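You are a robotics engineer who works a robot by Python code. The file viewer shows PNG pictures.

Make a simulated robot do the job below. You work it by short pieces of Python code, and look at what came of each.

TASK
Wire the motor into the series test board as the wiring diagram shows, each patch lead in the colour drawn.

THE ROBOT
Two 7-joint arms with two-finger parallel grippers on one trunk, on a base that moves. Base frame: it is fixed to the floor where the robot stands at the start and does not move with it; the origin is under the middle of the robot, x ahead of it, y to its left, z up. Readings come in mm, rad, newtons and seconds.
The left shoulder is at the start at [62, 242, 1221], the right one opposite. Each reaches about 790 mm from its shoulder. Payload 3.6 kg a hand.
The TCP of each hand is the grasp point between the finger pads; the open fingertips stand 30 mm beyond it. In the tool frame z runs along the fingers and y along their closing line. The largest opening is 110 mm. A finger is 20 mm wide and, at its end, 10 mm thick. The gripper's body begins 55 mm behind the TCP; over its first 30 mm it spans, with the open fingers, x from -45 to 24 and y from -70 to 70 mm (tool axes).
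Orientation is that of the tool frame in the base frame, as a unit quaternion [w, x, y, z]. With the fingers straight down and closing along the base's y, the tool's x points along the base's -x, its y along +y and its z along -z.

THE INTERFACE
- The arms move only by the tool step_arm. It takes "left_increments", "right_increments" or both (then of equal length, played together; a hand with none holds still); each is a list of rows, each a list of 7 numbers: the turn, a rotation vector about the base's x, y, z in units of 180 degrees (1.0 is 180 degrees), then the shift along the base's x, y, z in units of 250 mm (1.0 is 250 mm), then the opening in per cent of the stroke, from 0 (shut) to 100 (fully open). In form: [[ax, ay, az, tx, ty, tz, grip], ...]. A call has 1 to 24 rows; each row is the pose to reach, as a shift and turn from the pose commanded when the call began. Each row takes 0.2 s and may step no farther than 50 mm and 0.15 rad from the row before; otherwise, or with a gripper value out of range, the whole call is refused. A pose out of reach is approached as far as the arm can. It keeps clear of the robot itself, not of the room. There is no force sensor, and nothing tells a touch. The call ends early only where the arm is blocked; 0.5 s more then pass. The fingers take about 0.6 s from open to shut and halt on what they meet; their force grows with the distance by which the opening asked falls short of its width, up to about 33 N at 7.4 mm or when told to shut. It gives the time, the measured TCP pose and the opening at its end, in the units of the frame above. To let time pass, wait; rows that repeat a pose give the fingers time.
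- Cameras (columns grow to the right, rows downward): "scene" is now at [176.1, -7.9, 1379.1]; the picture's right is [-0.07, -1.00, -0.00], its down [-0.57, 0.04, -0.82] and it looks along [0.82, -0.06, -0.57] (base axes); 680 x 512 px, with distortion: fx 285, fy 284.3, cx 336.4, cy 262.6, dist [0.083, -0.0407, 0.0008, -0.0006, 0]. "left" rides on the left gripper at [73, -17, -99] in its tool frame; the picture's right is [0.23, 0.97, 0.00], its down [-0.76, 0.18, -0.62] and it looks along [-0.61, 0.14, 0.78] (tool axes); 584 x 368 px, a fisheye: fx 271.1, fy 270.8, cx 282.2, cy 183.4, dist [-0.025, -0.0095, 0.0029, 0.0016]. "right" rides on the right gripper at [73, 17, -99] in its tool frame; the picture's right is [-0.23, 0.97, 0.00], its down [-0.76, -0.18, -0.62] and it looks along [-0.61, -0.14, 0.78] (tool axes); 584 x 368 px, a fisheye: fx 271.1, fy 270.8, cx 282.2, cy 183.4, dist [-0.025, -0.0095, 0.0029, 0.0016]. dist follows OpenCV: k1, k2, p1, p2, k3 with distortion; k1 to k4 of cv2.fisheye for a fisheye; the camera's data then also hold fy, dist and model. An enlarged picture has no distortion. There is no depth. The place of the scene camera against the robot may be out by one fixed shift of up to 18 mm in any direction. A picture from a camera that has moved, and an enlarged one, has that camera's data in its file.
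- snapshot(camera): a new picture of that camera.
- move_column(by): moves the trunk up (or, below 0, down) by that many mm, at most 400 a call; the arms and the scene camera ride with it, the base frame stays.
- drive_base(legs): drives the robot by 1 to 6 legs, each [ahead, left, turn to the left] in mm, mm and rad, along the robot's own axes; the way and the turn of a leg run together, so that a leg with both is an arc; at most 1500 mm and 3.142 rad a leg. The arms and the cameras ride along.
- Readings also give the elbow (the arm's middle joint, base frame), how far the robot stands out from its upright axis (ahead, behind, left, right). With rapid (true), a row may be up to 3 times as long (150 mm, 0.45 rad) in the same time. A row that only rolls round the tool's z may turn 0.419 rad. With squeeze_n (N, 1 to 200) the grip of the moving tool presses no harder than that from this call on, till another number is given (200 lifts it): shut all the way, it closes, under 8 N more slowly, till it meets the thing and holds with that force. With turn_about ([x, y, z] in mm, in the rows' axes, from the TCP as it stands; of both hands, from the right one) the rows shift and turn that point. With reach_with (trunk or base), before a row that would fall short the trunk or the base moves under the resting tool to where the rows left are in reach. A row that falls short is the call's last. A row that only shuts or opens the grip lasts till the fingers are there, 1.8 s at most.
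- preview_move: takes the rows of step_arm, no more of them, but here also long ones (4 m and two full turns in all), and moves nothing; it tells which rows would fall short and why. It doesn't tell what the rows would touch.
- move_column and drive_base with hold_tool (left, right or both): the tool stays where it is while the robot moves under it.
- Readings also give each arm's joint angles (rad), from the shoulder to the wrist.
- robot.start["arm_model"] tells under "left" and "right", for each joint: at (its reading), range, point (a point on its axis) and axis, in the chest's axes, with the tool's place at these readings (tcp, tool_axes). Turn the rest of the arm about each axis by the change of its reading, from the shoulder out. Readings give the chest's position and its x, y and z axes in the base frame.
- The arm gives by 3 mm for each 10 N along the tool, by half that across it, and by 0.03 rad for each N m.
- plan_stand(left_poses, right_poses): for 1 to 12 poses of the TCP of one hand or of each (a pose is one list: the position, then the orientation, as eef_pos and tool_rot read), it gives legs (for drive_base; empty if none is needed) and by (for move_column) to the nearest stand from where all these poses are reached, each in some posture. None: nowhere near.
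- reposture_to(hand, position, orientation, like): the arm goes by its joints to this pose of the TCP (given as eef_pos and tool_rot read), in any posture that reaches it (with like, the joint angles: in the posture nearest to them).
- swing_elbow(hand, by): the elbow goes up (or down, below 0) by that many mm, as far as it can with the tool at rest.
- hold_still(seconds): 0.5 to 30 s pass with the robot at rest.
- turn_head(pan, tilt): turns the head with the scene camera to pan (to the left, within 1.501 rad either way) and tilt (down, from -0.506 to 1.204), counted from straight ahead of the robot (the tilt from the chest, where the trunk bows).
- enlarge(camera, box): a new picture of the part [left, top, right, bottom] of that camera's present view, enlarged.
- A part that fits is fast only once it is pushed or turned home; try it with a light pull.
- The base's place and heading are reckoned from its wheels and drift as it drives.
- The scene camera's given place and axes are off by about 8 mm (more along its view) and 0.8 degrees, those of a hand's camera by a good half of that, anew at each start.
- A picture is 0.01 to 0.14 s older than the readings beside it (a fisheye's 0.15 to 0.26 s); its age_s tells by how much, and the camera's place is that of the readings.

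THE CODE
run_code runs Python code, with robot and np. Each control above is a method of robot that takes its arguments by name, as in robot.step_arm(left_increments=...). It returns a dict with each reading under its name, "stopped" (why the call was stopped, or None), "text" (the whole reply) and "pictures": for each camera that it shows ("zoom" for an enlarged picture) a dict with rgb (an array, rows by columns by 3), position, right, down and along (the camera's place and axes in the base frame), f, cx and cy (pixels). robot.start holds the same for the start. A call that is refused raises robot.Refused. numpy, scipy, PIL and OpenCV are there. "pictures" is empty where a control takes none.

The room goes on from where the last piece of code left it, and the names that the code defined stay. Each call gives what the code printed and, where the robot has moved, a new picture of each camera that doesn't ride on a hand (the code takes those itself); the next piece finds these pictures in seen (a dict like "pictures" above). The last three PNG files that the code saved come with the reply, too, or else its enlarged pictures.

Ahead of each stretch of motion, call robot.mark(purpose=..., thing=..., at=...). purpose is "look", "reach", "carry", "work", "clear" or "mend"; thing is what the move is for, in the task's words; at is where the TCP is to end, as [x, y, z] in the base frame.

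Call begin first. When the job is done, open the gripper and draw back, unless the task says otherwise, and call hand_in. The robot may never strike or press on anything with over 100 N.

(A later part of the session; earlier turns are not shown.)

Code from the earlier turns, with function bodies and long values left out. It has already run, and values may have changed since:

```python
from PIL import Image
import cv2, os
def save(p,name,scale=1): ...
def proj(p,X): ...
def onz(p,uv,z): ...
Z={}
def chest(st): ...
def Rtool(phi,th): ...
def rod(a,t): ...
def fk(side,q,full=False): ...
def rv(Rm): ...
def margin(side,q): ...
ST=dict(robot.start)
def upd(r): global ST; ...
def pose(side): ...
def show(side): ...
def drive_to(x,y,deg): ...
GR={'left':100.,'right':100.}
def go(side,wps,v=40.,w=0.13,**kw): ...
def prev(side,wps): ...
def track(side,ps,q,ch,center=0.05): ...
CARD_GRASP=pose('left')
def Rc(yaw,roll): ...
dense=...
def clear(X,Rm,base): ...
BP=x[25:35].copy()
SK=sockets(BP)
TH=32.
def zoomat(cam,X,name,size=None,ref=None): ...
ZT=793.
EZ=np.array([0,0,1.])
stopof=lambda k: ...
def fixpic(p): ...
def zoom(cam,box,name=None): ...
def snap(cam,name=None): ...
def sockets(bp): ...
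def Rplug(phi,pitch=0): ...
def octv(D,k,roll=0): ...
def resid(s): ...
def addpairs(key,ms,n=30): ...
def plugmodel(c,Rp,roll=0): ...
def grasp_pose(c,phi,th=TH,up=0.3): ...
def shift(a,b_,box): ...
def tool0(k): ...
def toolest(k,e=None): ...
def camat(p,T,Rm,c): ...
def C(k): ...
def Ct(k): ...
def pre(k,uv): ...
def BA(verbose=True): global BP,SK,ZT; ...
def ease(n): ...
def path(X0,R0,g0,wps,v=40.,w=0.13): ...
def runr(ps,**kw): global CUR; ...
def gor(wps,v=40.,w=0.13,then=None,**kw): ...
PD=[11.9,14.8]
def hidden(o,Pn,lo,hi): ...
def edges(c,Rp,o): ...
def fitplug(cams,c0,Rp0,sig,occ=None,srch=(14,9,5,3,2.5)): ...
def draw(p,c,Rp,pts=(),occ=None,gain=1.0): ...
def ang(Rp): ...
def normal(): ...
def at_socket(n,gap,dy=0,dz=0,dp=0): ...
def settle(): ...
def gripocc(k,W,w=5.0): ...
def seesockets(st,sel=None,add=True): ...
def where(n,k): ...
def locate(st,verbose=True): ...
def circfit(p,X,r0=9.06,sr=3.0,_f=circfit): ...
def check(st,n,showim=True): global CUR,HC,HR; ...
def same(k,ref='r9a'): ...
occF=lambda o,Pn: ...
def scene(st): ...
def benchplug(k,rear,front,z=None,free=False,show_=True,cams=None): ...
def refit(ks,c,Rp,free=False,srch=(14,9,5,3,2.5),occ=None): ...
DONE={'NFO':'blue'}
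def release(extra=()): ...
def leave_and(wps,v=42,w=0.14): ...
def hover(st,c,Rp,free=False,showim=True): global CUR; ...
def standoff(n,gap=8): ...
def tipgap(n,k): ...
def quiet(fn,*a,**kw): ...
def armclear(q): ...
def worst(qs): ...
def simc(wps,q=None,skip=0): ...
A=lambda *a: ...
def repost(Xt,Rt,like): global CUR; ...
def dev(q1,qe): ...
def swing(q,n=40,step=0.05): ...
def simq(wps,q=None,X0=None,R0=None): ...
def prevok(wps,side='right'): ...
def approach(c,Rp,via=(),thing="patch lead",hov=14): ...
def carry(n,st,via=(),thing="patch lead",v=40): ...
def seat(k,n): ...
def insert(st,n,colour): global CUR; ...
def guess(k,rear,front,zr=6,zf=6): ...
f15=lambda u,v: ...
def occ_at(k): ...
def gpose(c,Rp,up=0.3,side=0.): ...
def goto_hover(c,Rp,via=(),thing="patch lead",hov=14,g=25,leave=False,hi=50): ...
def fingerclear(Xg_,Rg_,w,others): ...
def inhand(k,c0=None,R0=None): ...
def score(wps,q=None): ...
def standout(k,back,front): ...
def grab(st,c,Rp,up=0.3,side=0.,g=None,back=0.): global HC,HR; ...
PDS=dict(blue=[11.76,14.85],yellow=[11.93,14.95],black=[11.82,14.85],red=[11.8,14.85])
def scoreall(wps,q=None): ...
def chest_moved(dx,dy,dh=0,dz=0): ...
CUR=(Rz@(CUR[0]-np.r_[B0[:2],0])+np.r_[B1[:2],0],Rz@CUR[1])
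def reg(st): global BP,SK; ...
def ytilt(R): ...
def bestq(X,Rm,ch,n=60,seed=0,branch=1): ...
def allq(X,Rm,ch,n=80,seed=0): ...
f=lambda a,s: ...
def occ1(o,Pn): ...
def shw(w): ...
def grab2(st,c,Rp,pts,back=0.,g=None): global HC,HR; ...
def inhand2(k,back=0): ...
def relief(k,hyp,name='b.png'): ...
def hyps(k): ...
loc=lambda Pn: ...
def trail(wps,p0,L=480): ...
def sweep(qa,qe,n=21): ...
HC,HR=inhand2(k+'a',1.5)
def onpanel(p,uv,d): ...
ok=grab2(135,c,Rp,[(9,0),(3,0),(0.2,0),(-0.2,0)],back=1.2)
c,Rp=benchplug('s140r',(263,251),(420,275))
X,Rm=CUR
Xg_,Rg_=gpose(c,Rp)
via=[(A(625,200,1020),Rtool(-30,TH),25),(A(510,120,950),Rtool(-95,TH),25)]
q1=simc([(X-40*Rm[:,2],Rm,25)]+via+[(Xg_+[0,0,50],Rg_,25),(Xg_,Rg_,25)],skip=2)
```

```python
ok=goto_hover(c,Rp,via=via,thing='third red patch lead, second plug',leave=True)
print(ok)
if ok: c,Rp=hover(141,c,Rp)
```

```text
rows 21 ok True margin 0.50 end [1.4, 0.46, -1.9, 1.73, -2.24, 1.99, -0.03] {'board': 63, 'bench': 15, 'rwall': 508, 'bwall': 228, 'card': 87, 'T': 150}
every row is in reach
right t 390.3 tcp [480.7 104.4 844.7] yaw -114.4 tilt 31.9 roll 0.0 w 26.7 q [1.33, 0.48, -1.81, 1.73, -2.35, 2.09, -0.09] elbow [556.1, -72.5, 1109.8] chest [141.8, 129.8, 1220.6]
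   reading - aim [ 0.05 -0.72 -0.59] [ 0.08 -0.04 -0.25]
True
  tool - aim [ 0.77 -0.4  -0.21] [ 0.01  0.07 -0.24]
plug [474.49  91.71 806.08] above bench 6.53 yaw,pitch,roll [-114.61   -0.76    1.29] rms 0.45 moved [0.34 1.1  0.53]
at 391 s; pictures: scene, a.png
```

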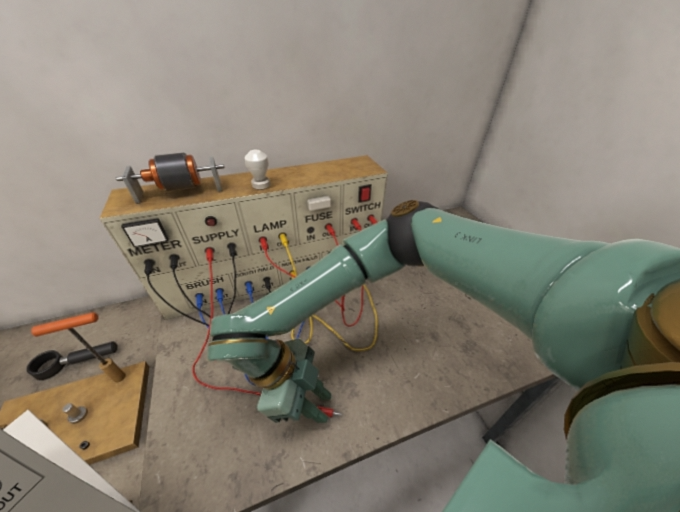

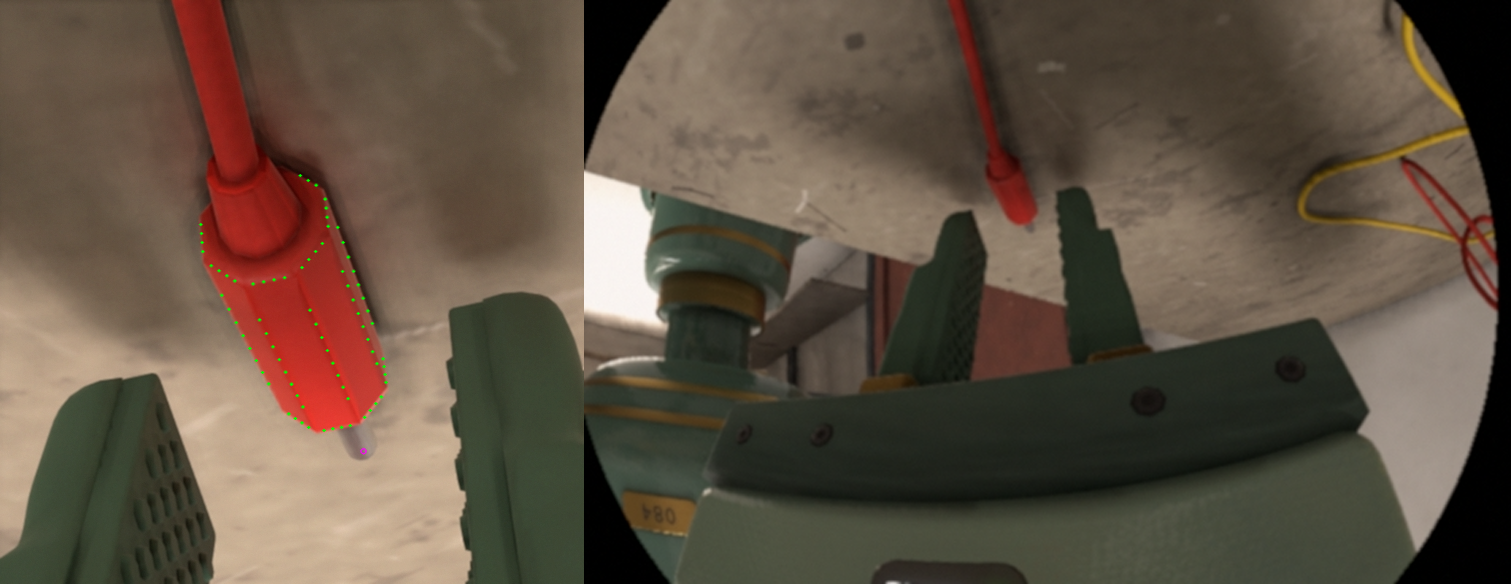

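```python
Rp=Rplug(ang(Rp)[0])
ok=grab2(142,c,Rp,[(9,0),(3,0),(0.2,0),(-0.1,0)],back=1.2);print(ok)
if ok and HC[2]<32.8: print(carry('FI',143,via=[(A(550,95,970),Rtool(-78,30),0),(A(645,60,1020),Rtool(-28,30),0)],thing='third red patch lead'))
```

```text
grip 10.9 reading - aim [ 1.49 -0.05  0.87] None
[([-1.5, 0.0, 31.1], -0.3, 0.44), ([-1.5, 0.0, 31.1], -0.3, 0.44), ([-1.5, 0.0, 31.2], -0.3, 0.47)]
True
rows 22 ok True margin 0.31 end [1.93, 1.0, -2.09, 1.87, -2.49, 1.28, -2.06] {'board': 34, 'bench': 56, 'rwall': 337, 'bwall': 198, 'card': 124, 'T': 209}
every row is in reach
right t 396.8 tcp [749.5  34.7 995.6] yaw 4.6 tilt 32.2 roll -0.1 w 10.9 q [2.02, 0.98, -2.2, 1.87, -2.44, 1.23, -2.02] elbow [538.2, -219.6, 1262.6] chest [143.0, 129.5, 1218.4]
   reading - aim [ 0.15 -0.3   0.65] [-0.15  0.15  0.08]
in hand [-1.77  0.03 31.53] yaw,pitch,roll [0.33 0.25 0.45] rms 0.44 tip [-29.83   0.23  48.9 ]
  located by 9 sockets [ 0.37  0.44 -0.23] [-0.03 -0.02  0.09] rms 0.24
tip from FI : gap 7.54 left 0.59 up 0.71 | yaw err 0.04 pitch 0.48
  tool - aim [-0.01  0.56  0.67] [-0.05  0.11  0.05]
True
at 397 s; pictures: scene, a.png
```

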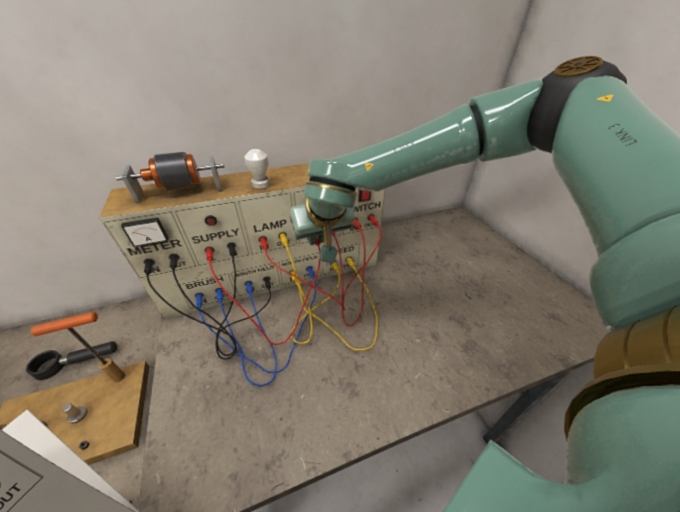

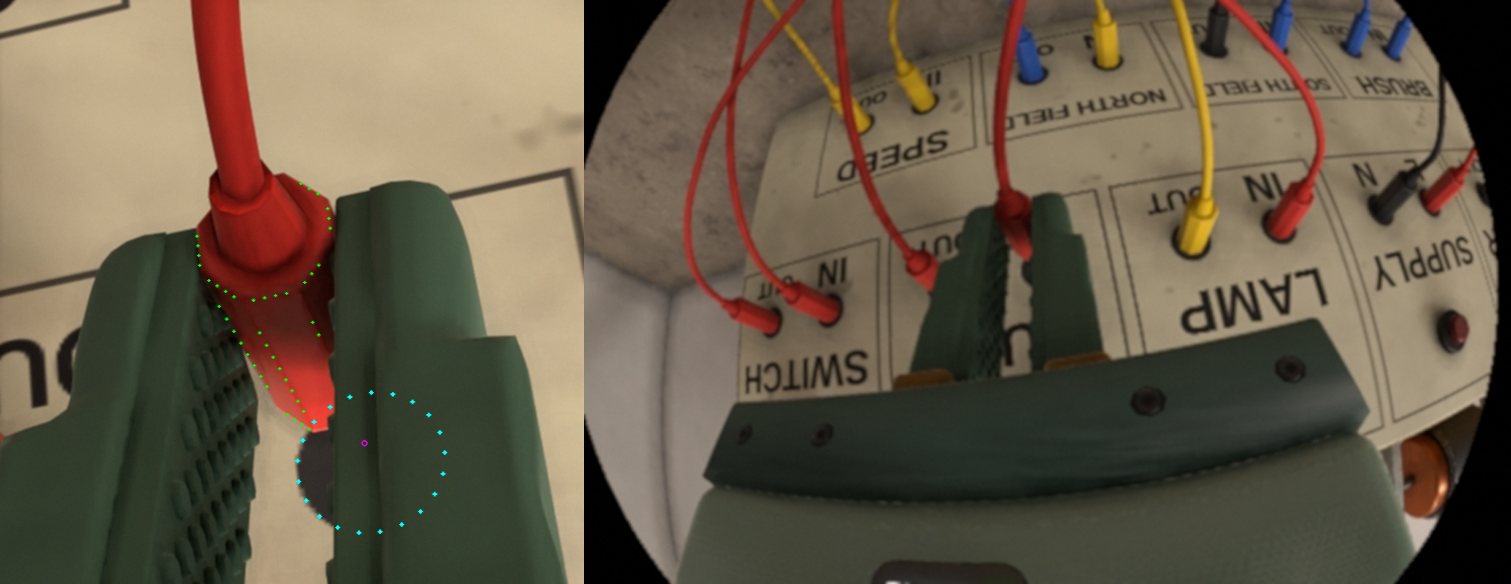

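```python
print(insert(143,'FI','red'));print(DONE)
print([(k,Z[k]['rgb'].shape[:2]) for k in Z if stopof(k)<=4])
```

```text
tip from FI : gap -5.52 left 0.59 up 0.71 | yaw err 0.30 pitch 0.52
tip from FI : gap -18.15 left 0.46 up 0.60 | yaw err 0.29 pitch -0.26
  pressed by 5.7, seat 6.20
tip from FI : gap -18.10 left 0.48 up 0.65 | yaw err 0.18 pitch 0.24
  tool - aim [0.63 0.3  0.2 ] [0.16 0.09 0.18]
  seat 6.05
HOME t 401.3 None
True
{'NFO': 'blue', 'BI': 'blue', 'BO': 'blue', 'SFI': 'blue', 'SFO': 'black', 'MI': 'black', 'PO': 'yellow', 'NFI': 'yellow', 'PI': 'yellow', 'LO': 'yellow', 'FO': 'red', 'WI': 'red', 'WO': 'red', 'LI': 'red', 'SN': 'black', 'MO': 'black', 'SL': 'red', 'FI': 'red'}
[('r0a', (584, 584)), ('r0b', (584, 584)), ('l0a', (584, 584)), ('s0f1', (513, 680)), ('s0f2', (513, 680)), ('s0p', (513, 680)), ('l0b', (584, 584)), ('l0c', (584, 584)), ('r0c', (584, 584)), ('s0card', (513, 680)), ('s0pile', (513, 680)), ('s0board', (513, 680)), ('s0', (512, 680)), ('l0', (368, 584)), ('r0', (368, 584)), ('r0w', (584, 584)), ('l0w', (584, 584)), ('s0pile2', (513, 680)), ('r0pile2', (584, 584)), ('s1', (512, 680)), ('l1', (368, 584)), ('l2', (368, 584)), ('s2', (512, 680)), ('s2g', (513, 680)), ('l3', (368, 584)), ('s3', (512, 680)), ('l4', (368, 584))]
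at 401 s; pictures: scene, a.png
```

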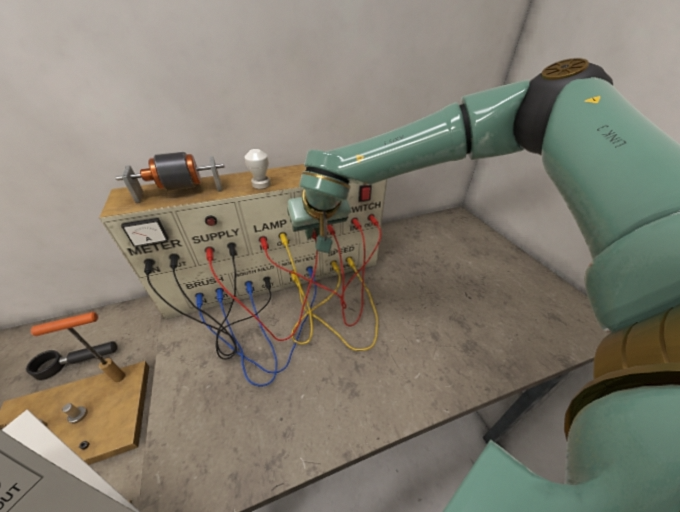

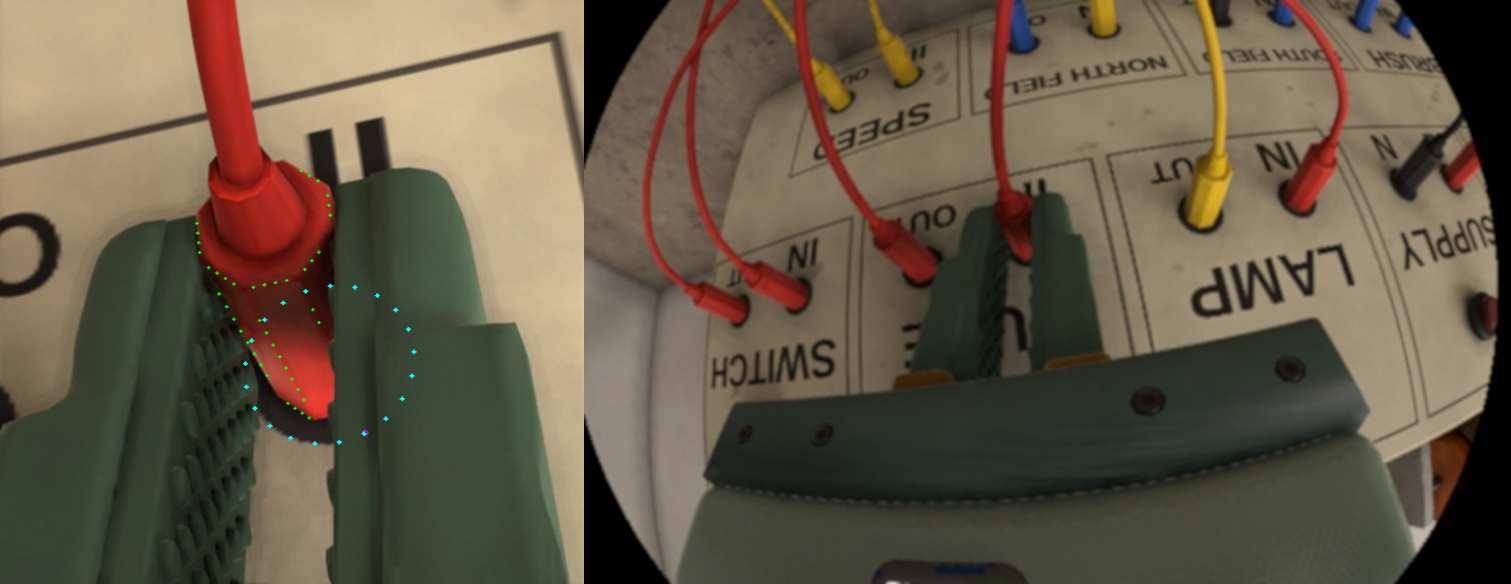

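```python
save(Z['s0card'],'a.png',2);save(Z['s0'],'b.png',2)
Image.fromarray(np.hstack([Z['s2']['rgb'],Z['s3']['rgb']])).save('c.png')
print(CARD_GRASP, dense.shape, dense.min(0),dense.max(0), pose('left'), ST['left_joint angles'],ST['left_width'],GR)
```

```text
(array([ 713. ,   36. , 1061.6]), array([[ 0.07, -0.86, -0.5 ],
       [-1.  , -0.06, -0.04],
       [ 0.01,  0.5 , -0.86]])) (105, 3) [-218. -164.   -8.] [198.   0. 289.] (array([ 273.1,  488.9, 1226.6]), array([[ 0.71, -0.68, -0.15],
       [-0.7 , -0.7 , -0.15],
       [-0.01,  0.21, -0.98]])) [2.426, 1.089, -1.738, 2.087, -1.693, 2.361, -1.007] 2.8 {'left': 0.0, 'right': 0}
at 401 s; pictures: a.png, b.png, c.png
```

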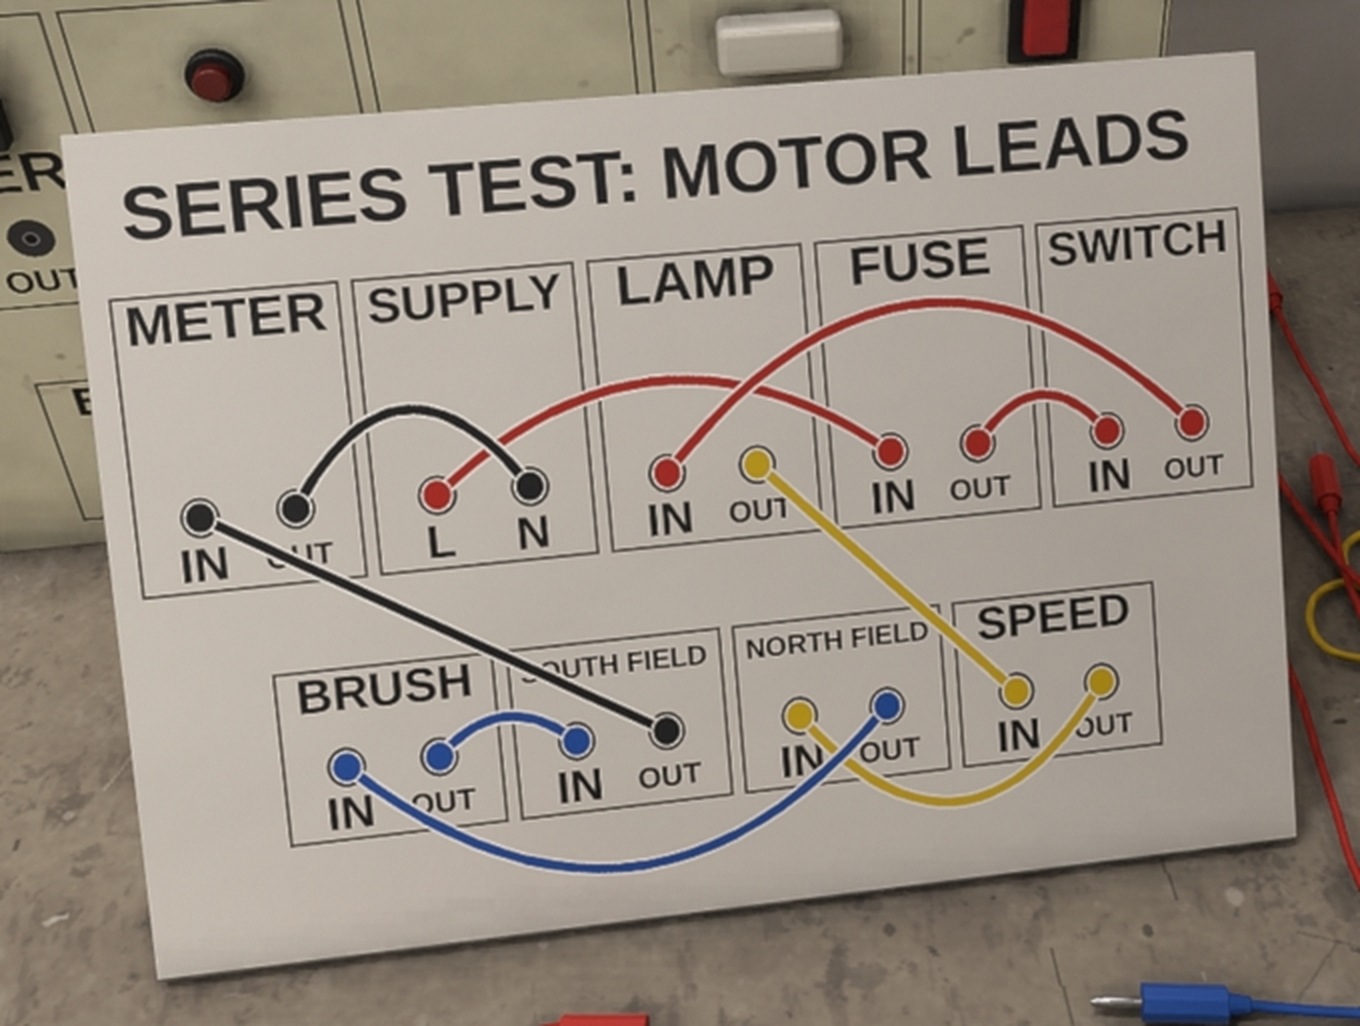

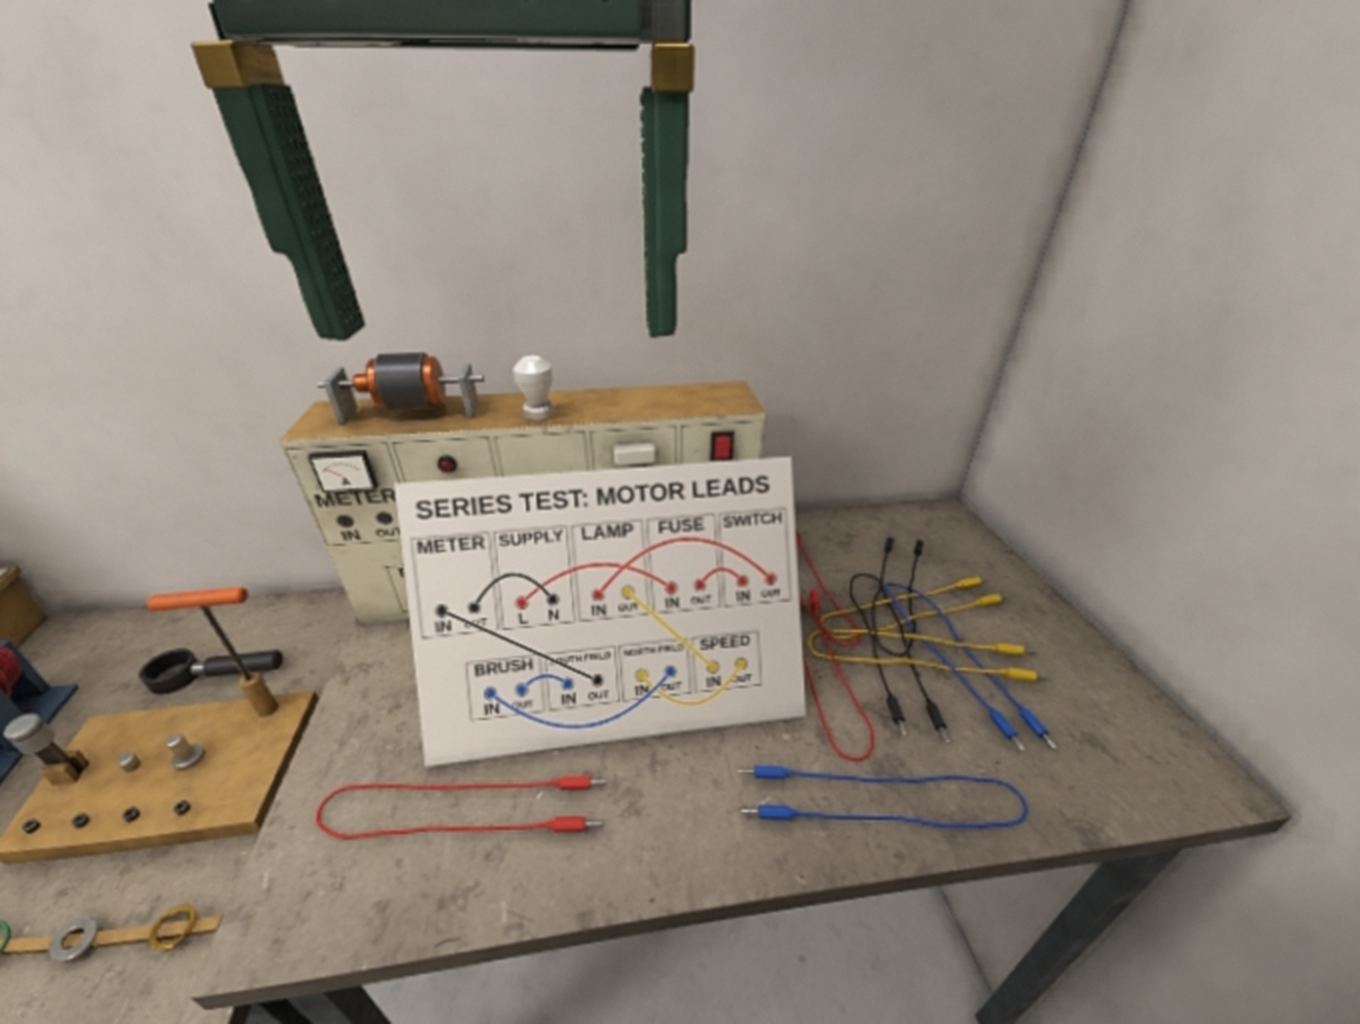

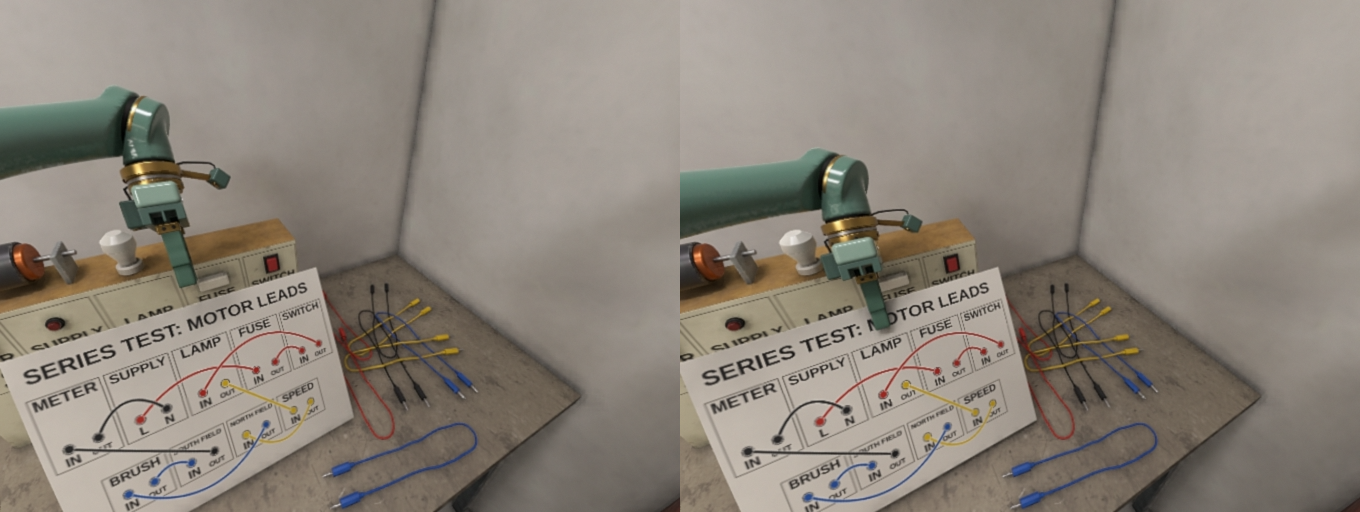

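```python
X,Rm=CUR;ch=chest(ST);b0=np.array(ST['robot x, y, heading']);b1=np.array([146,23.5,-0.348])
def moved(P_,ba,bb): return (np.atleast_2d(P_)-[ba[0],ba[1],0])@rod([0,0,1],bb[2]-ba[2]).T+[bb[0],bb[1],0]
for Xp,Rp_ in ((A(620,-30,1060),Rtool(0,10)),(A(600,-40,1040),Rtool(-10,3)),(A(640,-60,1050),Rtool(0,12))):
    w=[(X-40*Rm[:,2],Rm,25),(Xp,Rp_,100)];q=simc(w,skip=2);x_,R_,pts,_=fk('right',q,True);pts=ch[0]+pts@ch[1].T
    print('  at the card stand: tcp',moved(Xp,b0,b1).round(),'elbow',moved(pts[3],b0,b1).round(),'wrist',moved(pts[5],b0,b1).round())
Xl,Rl=pose('left')
for t in np.linspace(0,1,7):
    b=b0+(b1-b0)*t;Xt=moved(Xl,b0,b)[0];Rt=rod([0,0,1],b[2]-b0[2])@Rl;Pn=Xt+dense@Rt.T
    print(Xt.round(),{k:int(v) for k,v in clear(Xt,Rt,b).items()},'from panel',int(((SK['LI']-Pn)@normal()).min()))
snap('left','l150');Image.fromarray(np.hstack([Z['l3']['rgb'],Z['l4']['rgb'],Z['l150']['rgb']])).save('a.png')
```

```text
rows 7 ok True margin 0.32 end [2.19, 1.3, -2.03, 2.19, -2.17, 1.78, -2.38] {'board': 80, 'bench': 209, 'rwall': 278, 'bwall': 245, 'card': 341, 'T': 366}
  at the card stand: tcp [[ 407. -446. 1060.]] elbow [[ 118. -536. 1258.]] wrist [[ 384. -422. 1247.]]
rows 7 ok True margin 0.33 end [2.14, 1.33, -2.02, 2.18, -2.11, 1.8, -2.25] {'board': 90, 'bench': 201, 'rwall': 273, 'bwall': 253, 'card': 342, 'T': 367}
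  at the card stand: tcp [[ 386. -439. 1040.]] elbow [[ 112. -537. 1249.]] wrist [[ 380. -430. 1230.]]
rows 7 ok True margin 0.36 end [2.18, 1.38, -2.04, 2.15, -2.23, 1.75, -2.48] {'board': 74, 'bench': 205, 'rwall': 263, 'bwall': 238, 'card': 352, 'T': 375}
  at the card stand: tcp [[ 400. -481. 1050.]] elbow [[  95. -537. 1245.]] wrist [[ 372. -453. 1236.]]
[ 273.  489. 1227.] {'board': 266, 'T': 167, 'big': 120, 'bench': 108, 'body': 289, 'low': 943} from panel 276
[ 329.  448. 1227.] {'board': 216, 'T': 133, 'big': 108, 'bench': 108, 'body': 289, 'low': 943} from panel 235
[ 380.  401. 1227.] {'board': 183, 'T': 138, 'big': 84, 'bench': 108, 'body': 289, 'low': 943} from panel 203
[ 427.  349. 1227.] {'board': 159, 'T': 129, 'big': 52, 'bench': 109, 'body': 289, 'low': 943} from panel 179
[ 469.  292. 1227.] {'board': 143, 'T': 106, 'big': 96, 'bench': 109, 'body': 289, 'low': 943} from panel 163
[ 505.  230. 1227.] {'board': 136, 'T': 71, 'big': 163, 'bench': 109, 'body': 289, 'low': 943} from panel 157
[ 534.  165. 1227.] {'board': 105, 'T': 53, 'big': 235, 'bench': 110, 'body': 289, 'low': 943} from panel 124
at 401 s; pictures: a.png
```

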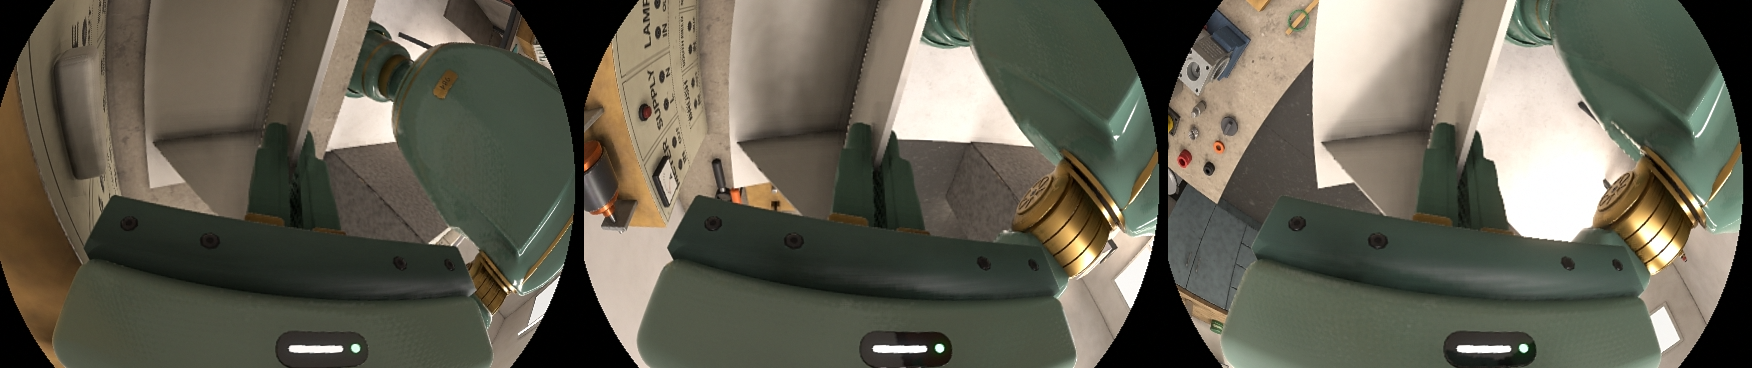

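```python
Xp=A(600,-50,1045);w=[(A(690,20,1040),Rtool(0,24),40),(Xp,Rtool(-8,6),100)]
simc([(X-40*Rm[:,2],Rm,25)]+w,skip=2)
if prevok([(X-40*Rm[:,2],Rm,25)]+w):
    robot.mark(purpose='clear',thing='red plug in FUSE IN',at=Xp.tolist())
    leave_and(w);settle()
    scene(151);snap('right','r151');zoom('scene',[120,195,400,400],'s151z');save(Z['s151z'],'a.png',2);save(Z['r151'],'b.png',2)
```

```text
rows 8 ok True margin 0.29 end [2.16, 1.38, -2.02, 2.23, -2.17, 1.83, -2.3] {'board': 79, 'bench': 206, 'rwall': 265, 'bwall': 244, 'card': 325, 'T': 353}
every row is in reach
right t 403.8 tcp [ 599.3  -51.7 1044.9] yaw -7.8 tilt 6.1 roll 0.3 w 110.3 q [2.33, 1.36, -2.21, 2.23, -2.13, 1.77, -2.27] elbow [465.2, -318.8, 1257.2] chest [142.4, 130.9, 1219.0]
   reading - aim [-0.7 -1.7 -0.1] [ 0.29 -0.11  0.2 ]
at 404 s; pictures: scene, a.png, b.png
```

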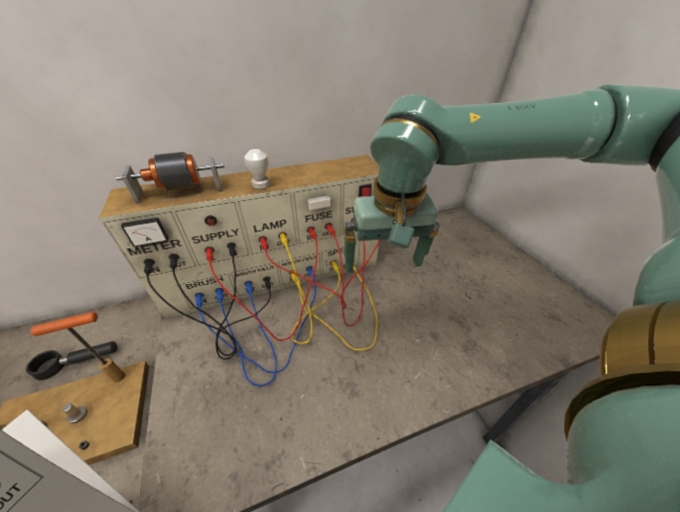

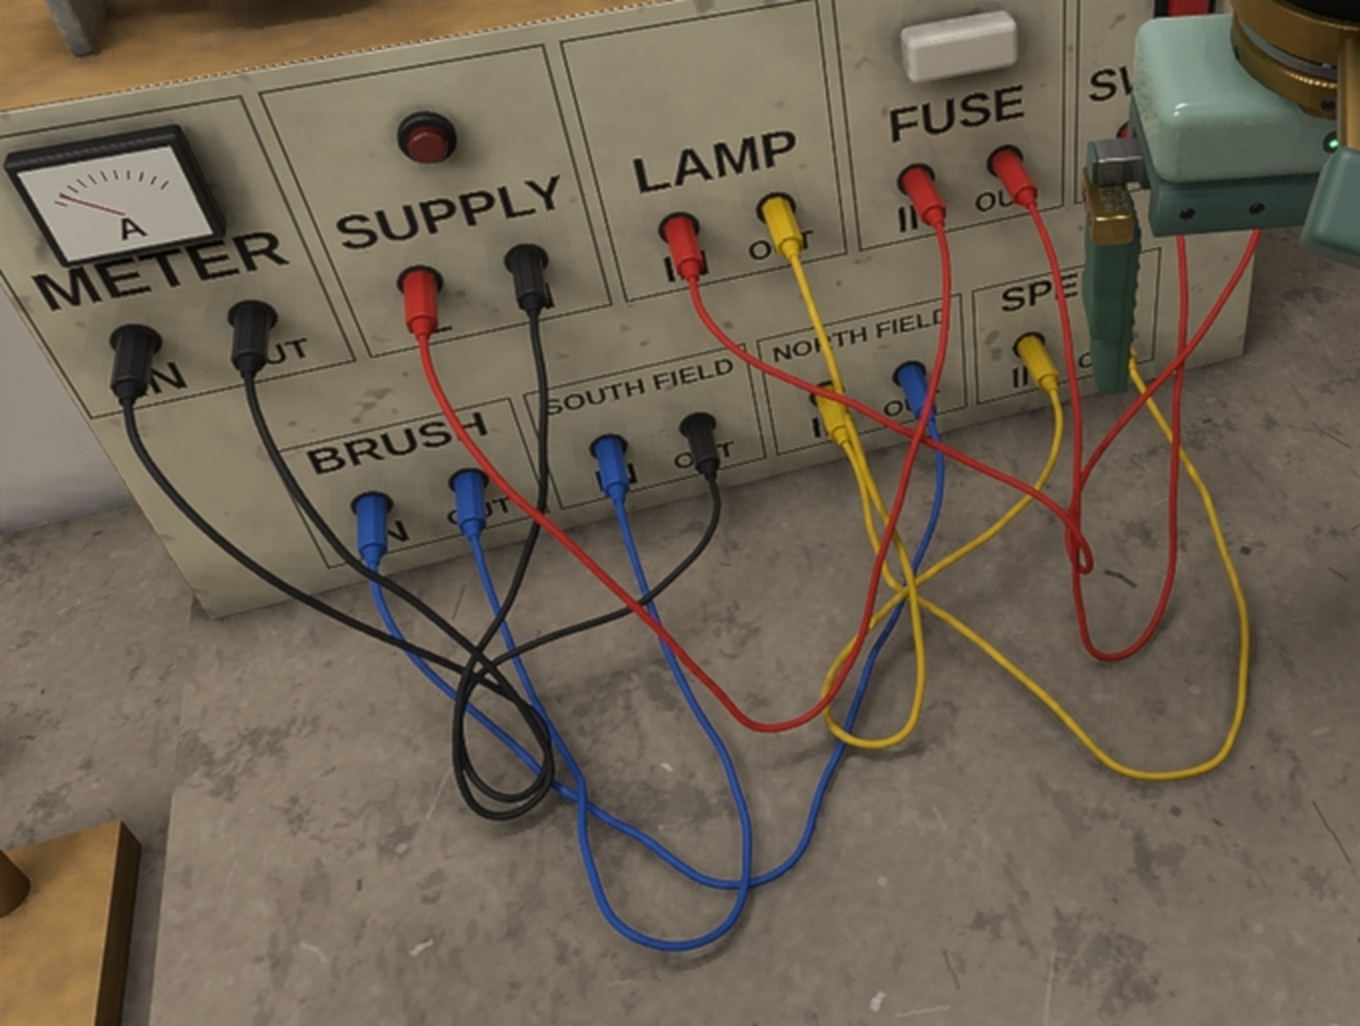

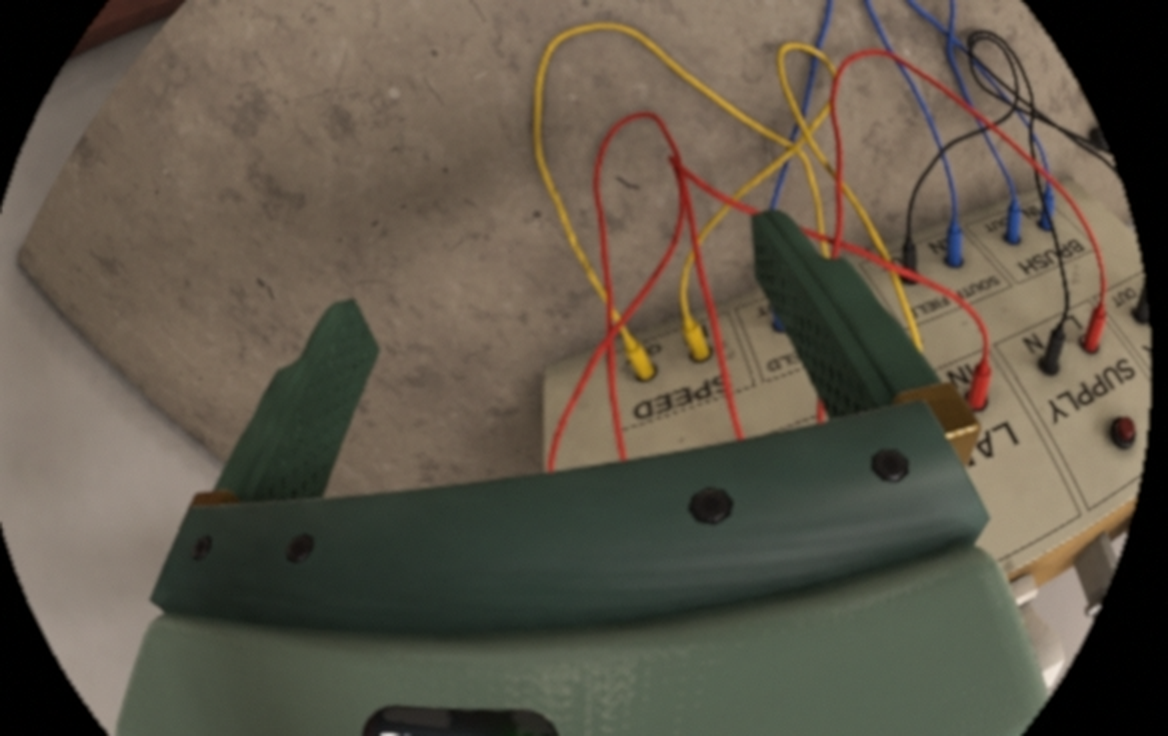

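```python
def seated(st,names,cam='scene',name='a.png'):
    nb=normal();Rn=Rplug(np.degrees(BP[2]));tiles=[];out={}
    for i,n in enumerate(names):
        k='%s%dv%d'%(cam[0],st,i);zoomat(cam,SK[n]-15*nb,k,size=60 if cam=='scene' else 70,ref=Z['%s%d'%(cam[0],st)]);PD[:]=PDS[DONE[n]];p=C(k)
        c_,R_,e=fitplug([p],SK[n]-15*nb,Rn,[3,1.5,0.01,15,0.5,0.5],None,(8,5,3,2))
        out[n]=round(float((SK[n]-c_)@nb-15),1)
        im=draw(p,c_,R_,pts=[SK[n]+9.06*(np.cos(a)*EZ+np.sin(a)*np.cross(EZ,nb)) for a in np.arange(0,6.28,.5)],gain=1.3);u=proj(p,SK[n]-15*nb).astype(int)
        u=np.clip(u,[110,130],[im.shape[1]-110,im.shape[0]-130]);t=im[u[1]-130:u[1]+130,u[0]-110:u[0]+110].copy();cv2.putText(t,'%s %.1f'%(n,out[n]),(4,20),0,0.7,(255,255,255),2);tiles.append(t)
    while len(tiles)%6: tiles.append(np.zeros_like(tiles[0]))
    Image.fromarray(np.vstack([np.hstack(tiles[i:i+6]) for i in range(0,len(tiles),6)])).save(name);return out
print(seated(151,['MI','MO','SL','SN','LI','LO','FI','FO','BI','BO','SFI','SFO','NFI','NFO','PI']))
```

```text
{'MI': 0.1, 'MO': -0.2, 'SL': -0.2, 'SN': 0.6, 'LI': -0.1, 'LO': -0.1, 'FI': -0.5, 'FO': -0.2, 'BI': -0.1, 'BO': -0.3, 'SFI': -0.0, 'SFO': -0.0, 'NFI': 0.2, 'NFO': -0.2, 'PI': -0.3}
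at 404 s; pictures: a.png
```

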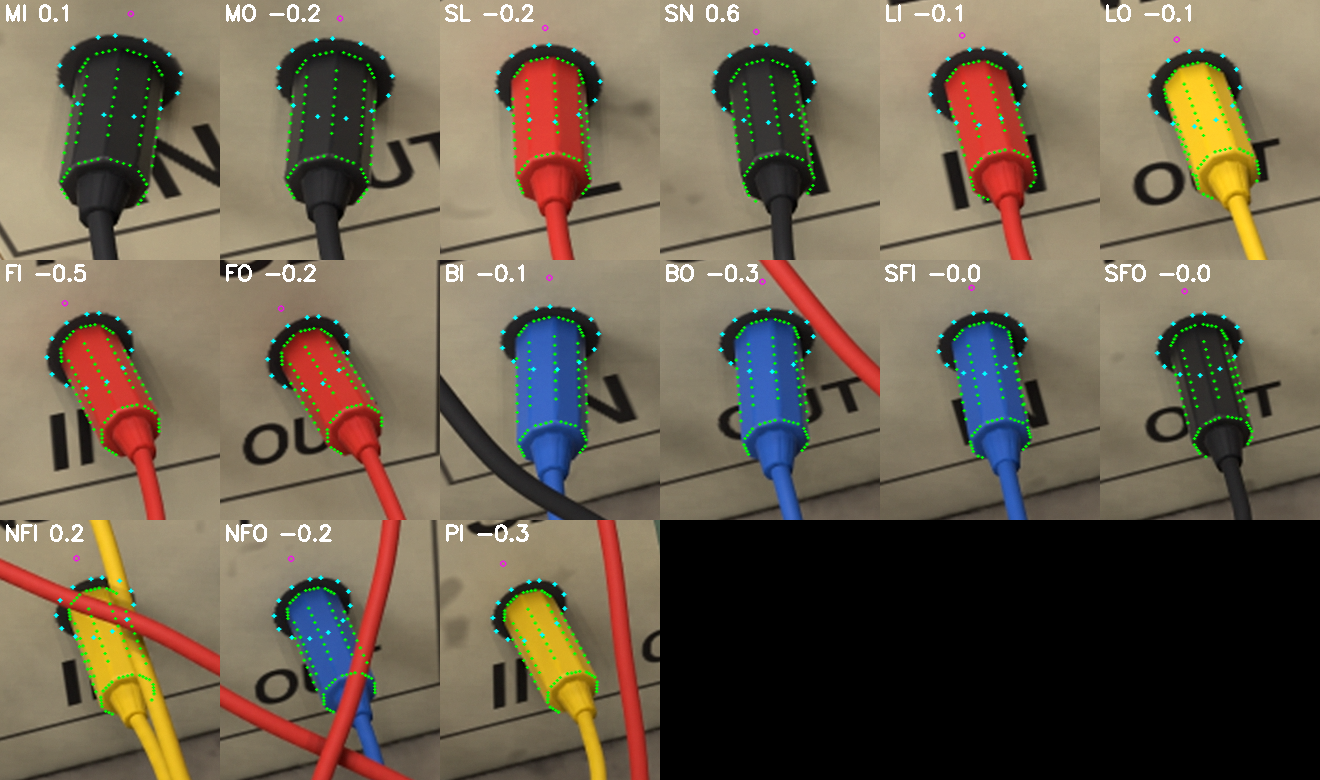

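```python
b0=np.array(ST['robot x, y, heading']);ch0=chest(ST);Rb=rod([0,0,1],b1[2]-b0[2]);ch1=(moved(ch0[0],b0,b1)[0],Rb@ch0[1])
Xl,Rl=pose('left');Xs=moved(Xl,b0,b1)[0];Rs=Rb@Rl
Xf=CARD_GRASP[0]-30*normal();Rf=CARD_GRASP[1]
wl=[(A(590,70,1190),Rc(93,23),0),(Xf+[-22,-2,60],Rc(93.7,29.5),0),(Xf+[0,0,18],Rf,0),(Xf+[0,0,6],Rf,0)]
ps=path(Xs,Rs,0,wl);tr=track('left',ps,np.array(ST['left_joint angles']),ch1)
for (Xi,Ri,_),(q,ok,e) in zip(ps,tr):
    Pn=Xi+dense@Ri.T;d=(SK['LI']-Pn)@normal();i=d.argmin()
    print(Xi.round(),ok,round(margin('left',q),2),{k:int(v) for k,v in clear(Xi,Ri,b1).items() if k in('T','body','low')},'rear edge',int(d.min()),int(Pn[i,2]))
Pn=CARD_GRASP[0]+dense@Rf.T;print('originally',((SK['LI']-Pn)@normal()).min().round(1),Pn[:,2].min().round(1))
print(ST.keys())
```

```text
[ 545.  146. 1219.] True 0.48 {'T': 61, 'body': 291, 'low': 938} rear edge 125 992
[ 564.  115. 1207.] True 0.59 {'T': 85, 'body': 293, 'low': 932} rear edge 127 973
[ 582.   83. 1195.] True 0.66 {'T': 115, 'body': 295, 'low': 926} rear edge 130 955
[ 605.   62. 1176.] True 0.68 {'T': 136, 'body': 304, 'low': 912} rear edge 124 932
[ 630.   48. 1151.] True 0.69 {'T': 150, 'body': 319, 'low': 892} rear edge 110 905
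[ 656.   34. 1126.] True 0.69 {'T': 165, 'body': 332, 'low': 873} rear edge 97 878
[ 675.   33. 1094.] True 0.71 {'T': 167, 'body': 347, 'low': 843} rear edge 83 844
[ 683.   33. 1073.] True 0.71 {'T': 168, 'body': 354, 'low': 822} rear edge 76 822
[ 683.   33. 1068.] True 0.71 {'T': 168, 'body': 354, 'low': 816} rear edge 76 816
originally 46.9 810.6
dict_keys(['stopped', 'text', 't', 'left_eef_pos', 'left_tool_rot', 'left_width', 'left_joint angles', 'left_elbow', 'right_eef_pos', 'right_tool_rot', 'right_width', 'right_joint angles', 'right_elbow', 'trunk travel left (down, up)', 'robot x, y, heading', 'stands out', 'chest position', 'chest axes', 'head pan, tilt', 'pictures', 'arm_model', "left joints allow a turn about the tool's z of", "right joints allow a turn about the tool's z of"])
at 404 s; pictures: none, as the robot has not moved
```

```python
robot.mark(purpose='carry',thing='wiring diagram card, back to its place',at=Xf.round().tolist())
r=drive_to(146,23.5,np.degrees(-0.348));print(r['stopped'])
upd(robot.turn_head(pan=0.25,tilt=0.62))
show('left');scene(152);snap('left','l152');save(Z['l152'],'a.png',2)
```

```text
base [143.1, 19.4, -0.358]
None
left t 408.8 tcp [ 534.9  160.3 1227.4] yaw 89.4 tilt 12.3 roll 12.3 w 2.8 q [2.43, 1.09, -1.74, 2.09, -1.69, 2.36, -1.01] elbow [500.5, 424.2, 1326.5] chest [187.5, 5.2, 1219.5]
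at 409 s; pictures: scene, a.png
```

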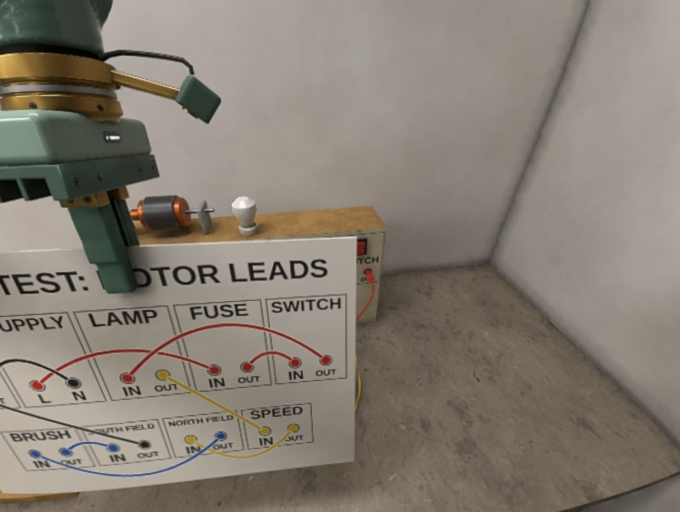

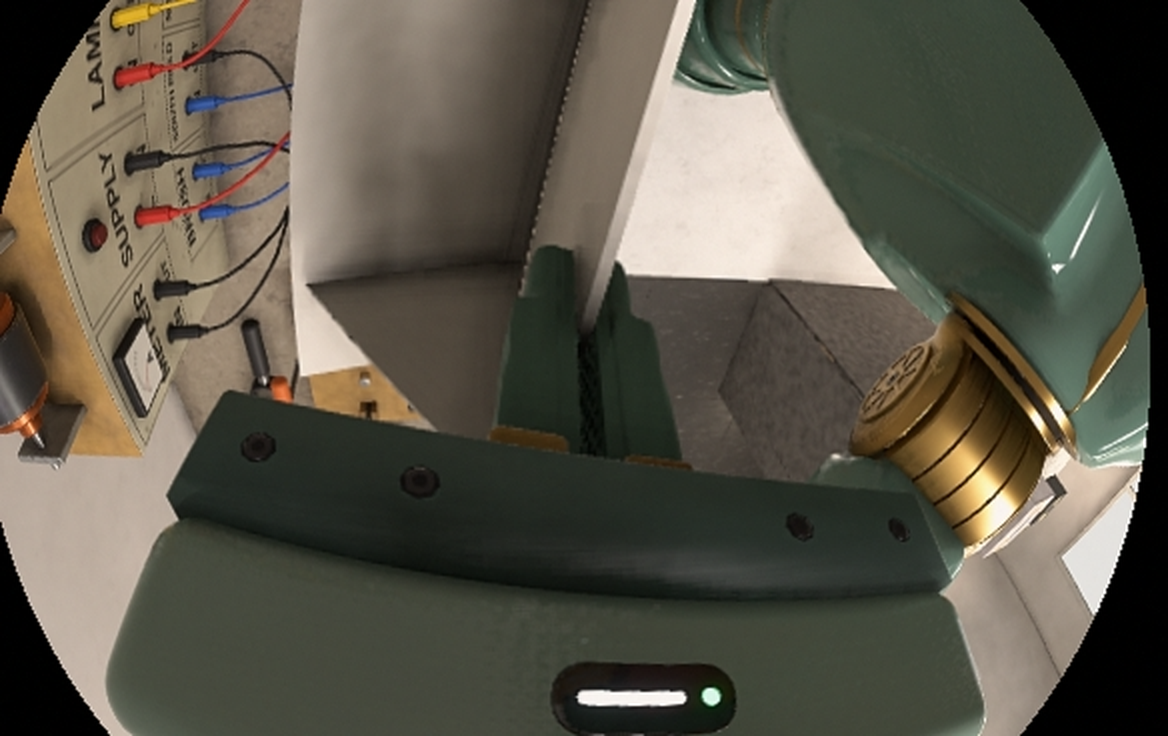

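```python
def crop(k,X,r=22,s=8):
    p=C(k);u=proj(p,X);x0,y0=int(u[0])-r,int(u[1])-r;im=np.zeros((2*r,2*r,3),np.uint8);a=p['rgb'][max(y0,0):y0+2*r,max(x0,0):x0+2*r];im[:a.shape[0],:a.shape[1]]=a
    im=cv2.resize(np.clip(im*1.4,0,255).astype(np.uint8),None,fx=s,fy=s,interpolation=cv2.INTER_CUBIC);cv2.circle(im,(int((u[0]-x0+.5)*s),int((u[1]-y0+.5)*s)),4,(0,255,0),-1);return im
L=[onz(C('s3'),(295,242),1080),onz(C('s3'),(280,220),1080),onz(C('s3'),(398,255),ZT),onz(C('s3'),(580,397),ZT)]
print(np.round(L))
Image.fromarray(np.vstack([np.hstack([crop(k,X) for X in L]) for k in ('s3','s152')])).save('a.png')
```

```text
[[ 811. -147. 1080.]
 [ 916. -144. 1080.]
 [1037. -575.  800.]
 [ 450. -615.  800.]]
at 409 s; pictures: a.png
```

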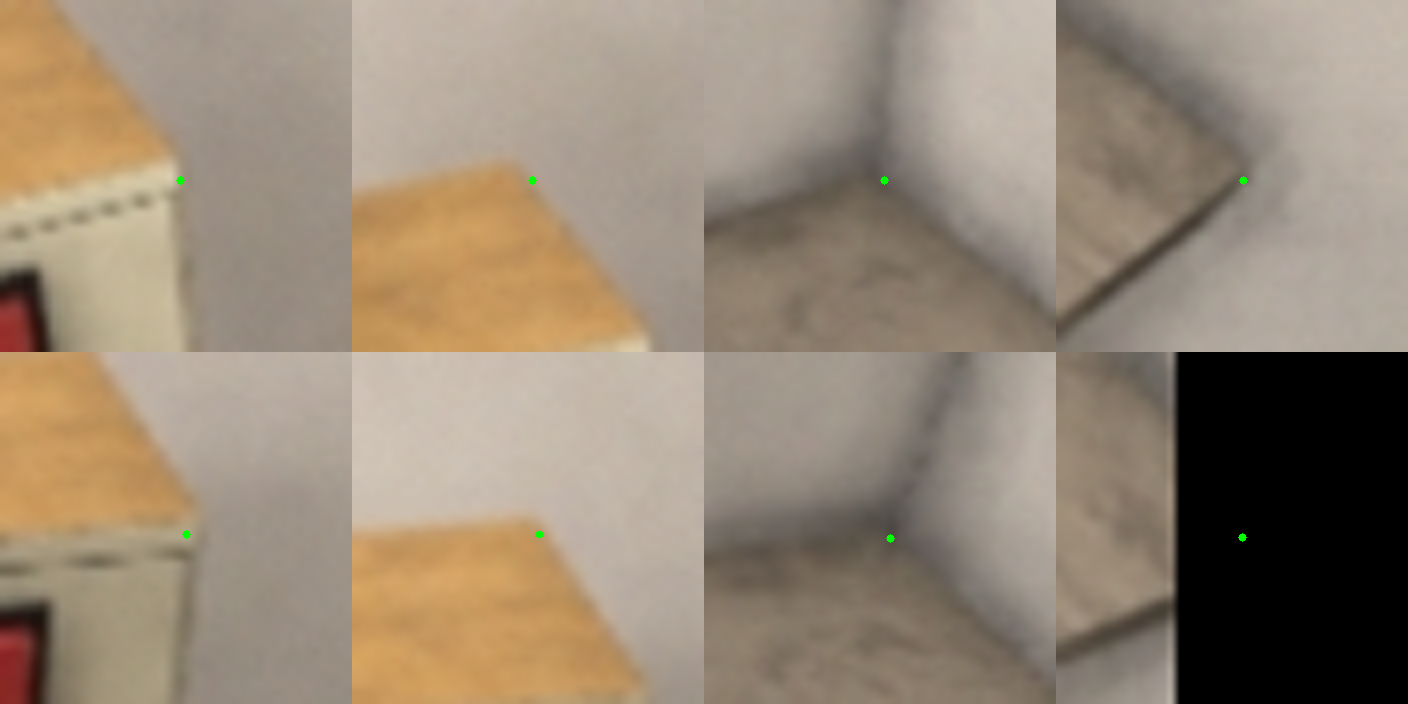

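```python
Xf=CARD_GRASP[0]-30*normal()+[-1,-4,0]
wl=[(A(590,66,1190),Rc(93,23),0),(Xf+[-22,-2,65],Rc(93.7,29.5),0,28),(Xf+[0,0,14],Rf,0,14)]
prev('left',wl)
r=go('left',wl,v=32,w=0.1);print(r['stopped']);settle();print(pose('left')[0]-wl[-1][0],np.degrees(rv(pose('left')[1]@Rf.T)))
scene(153);snap('left','l153');save(Z['l153'],'a.png',2);snap('right','r153');save(Z['r153'],'b.png',2)
```

```text
every row is in reach
left t 411.7 tcp [ 683.3   29.7 1074.4] yaw 93.9 tilt 30.0 roll 30.0 w 2.8 q [1.89, 0.56, -1.86, 1.24, -1.62, 2.13, -1.23] elbow [597.1, 262.9, 1264.9] chest [187.2, 4.9, 1219.5]
None
[ 0.99  0.25 -1.2 ] [ 0.28 -0.22  0.1 ]
at 412 s; pictures: scene, a.png, b.png
```

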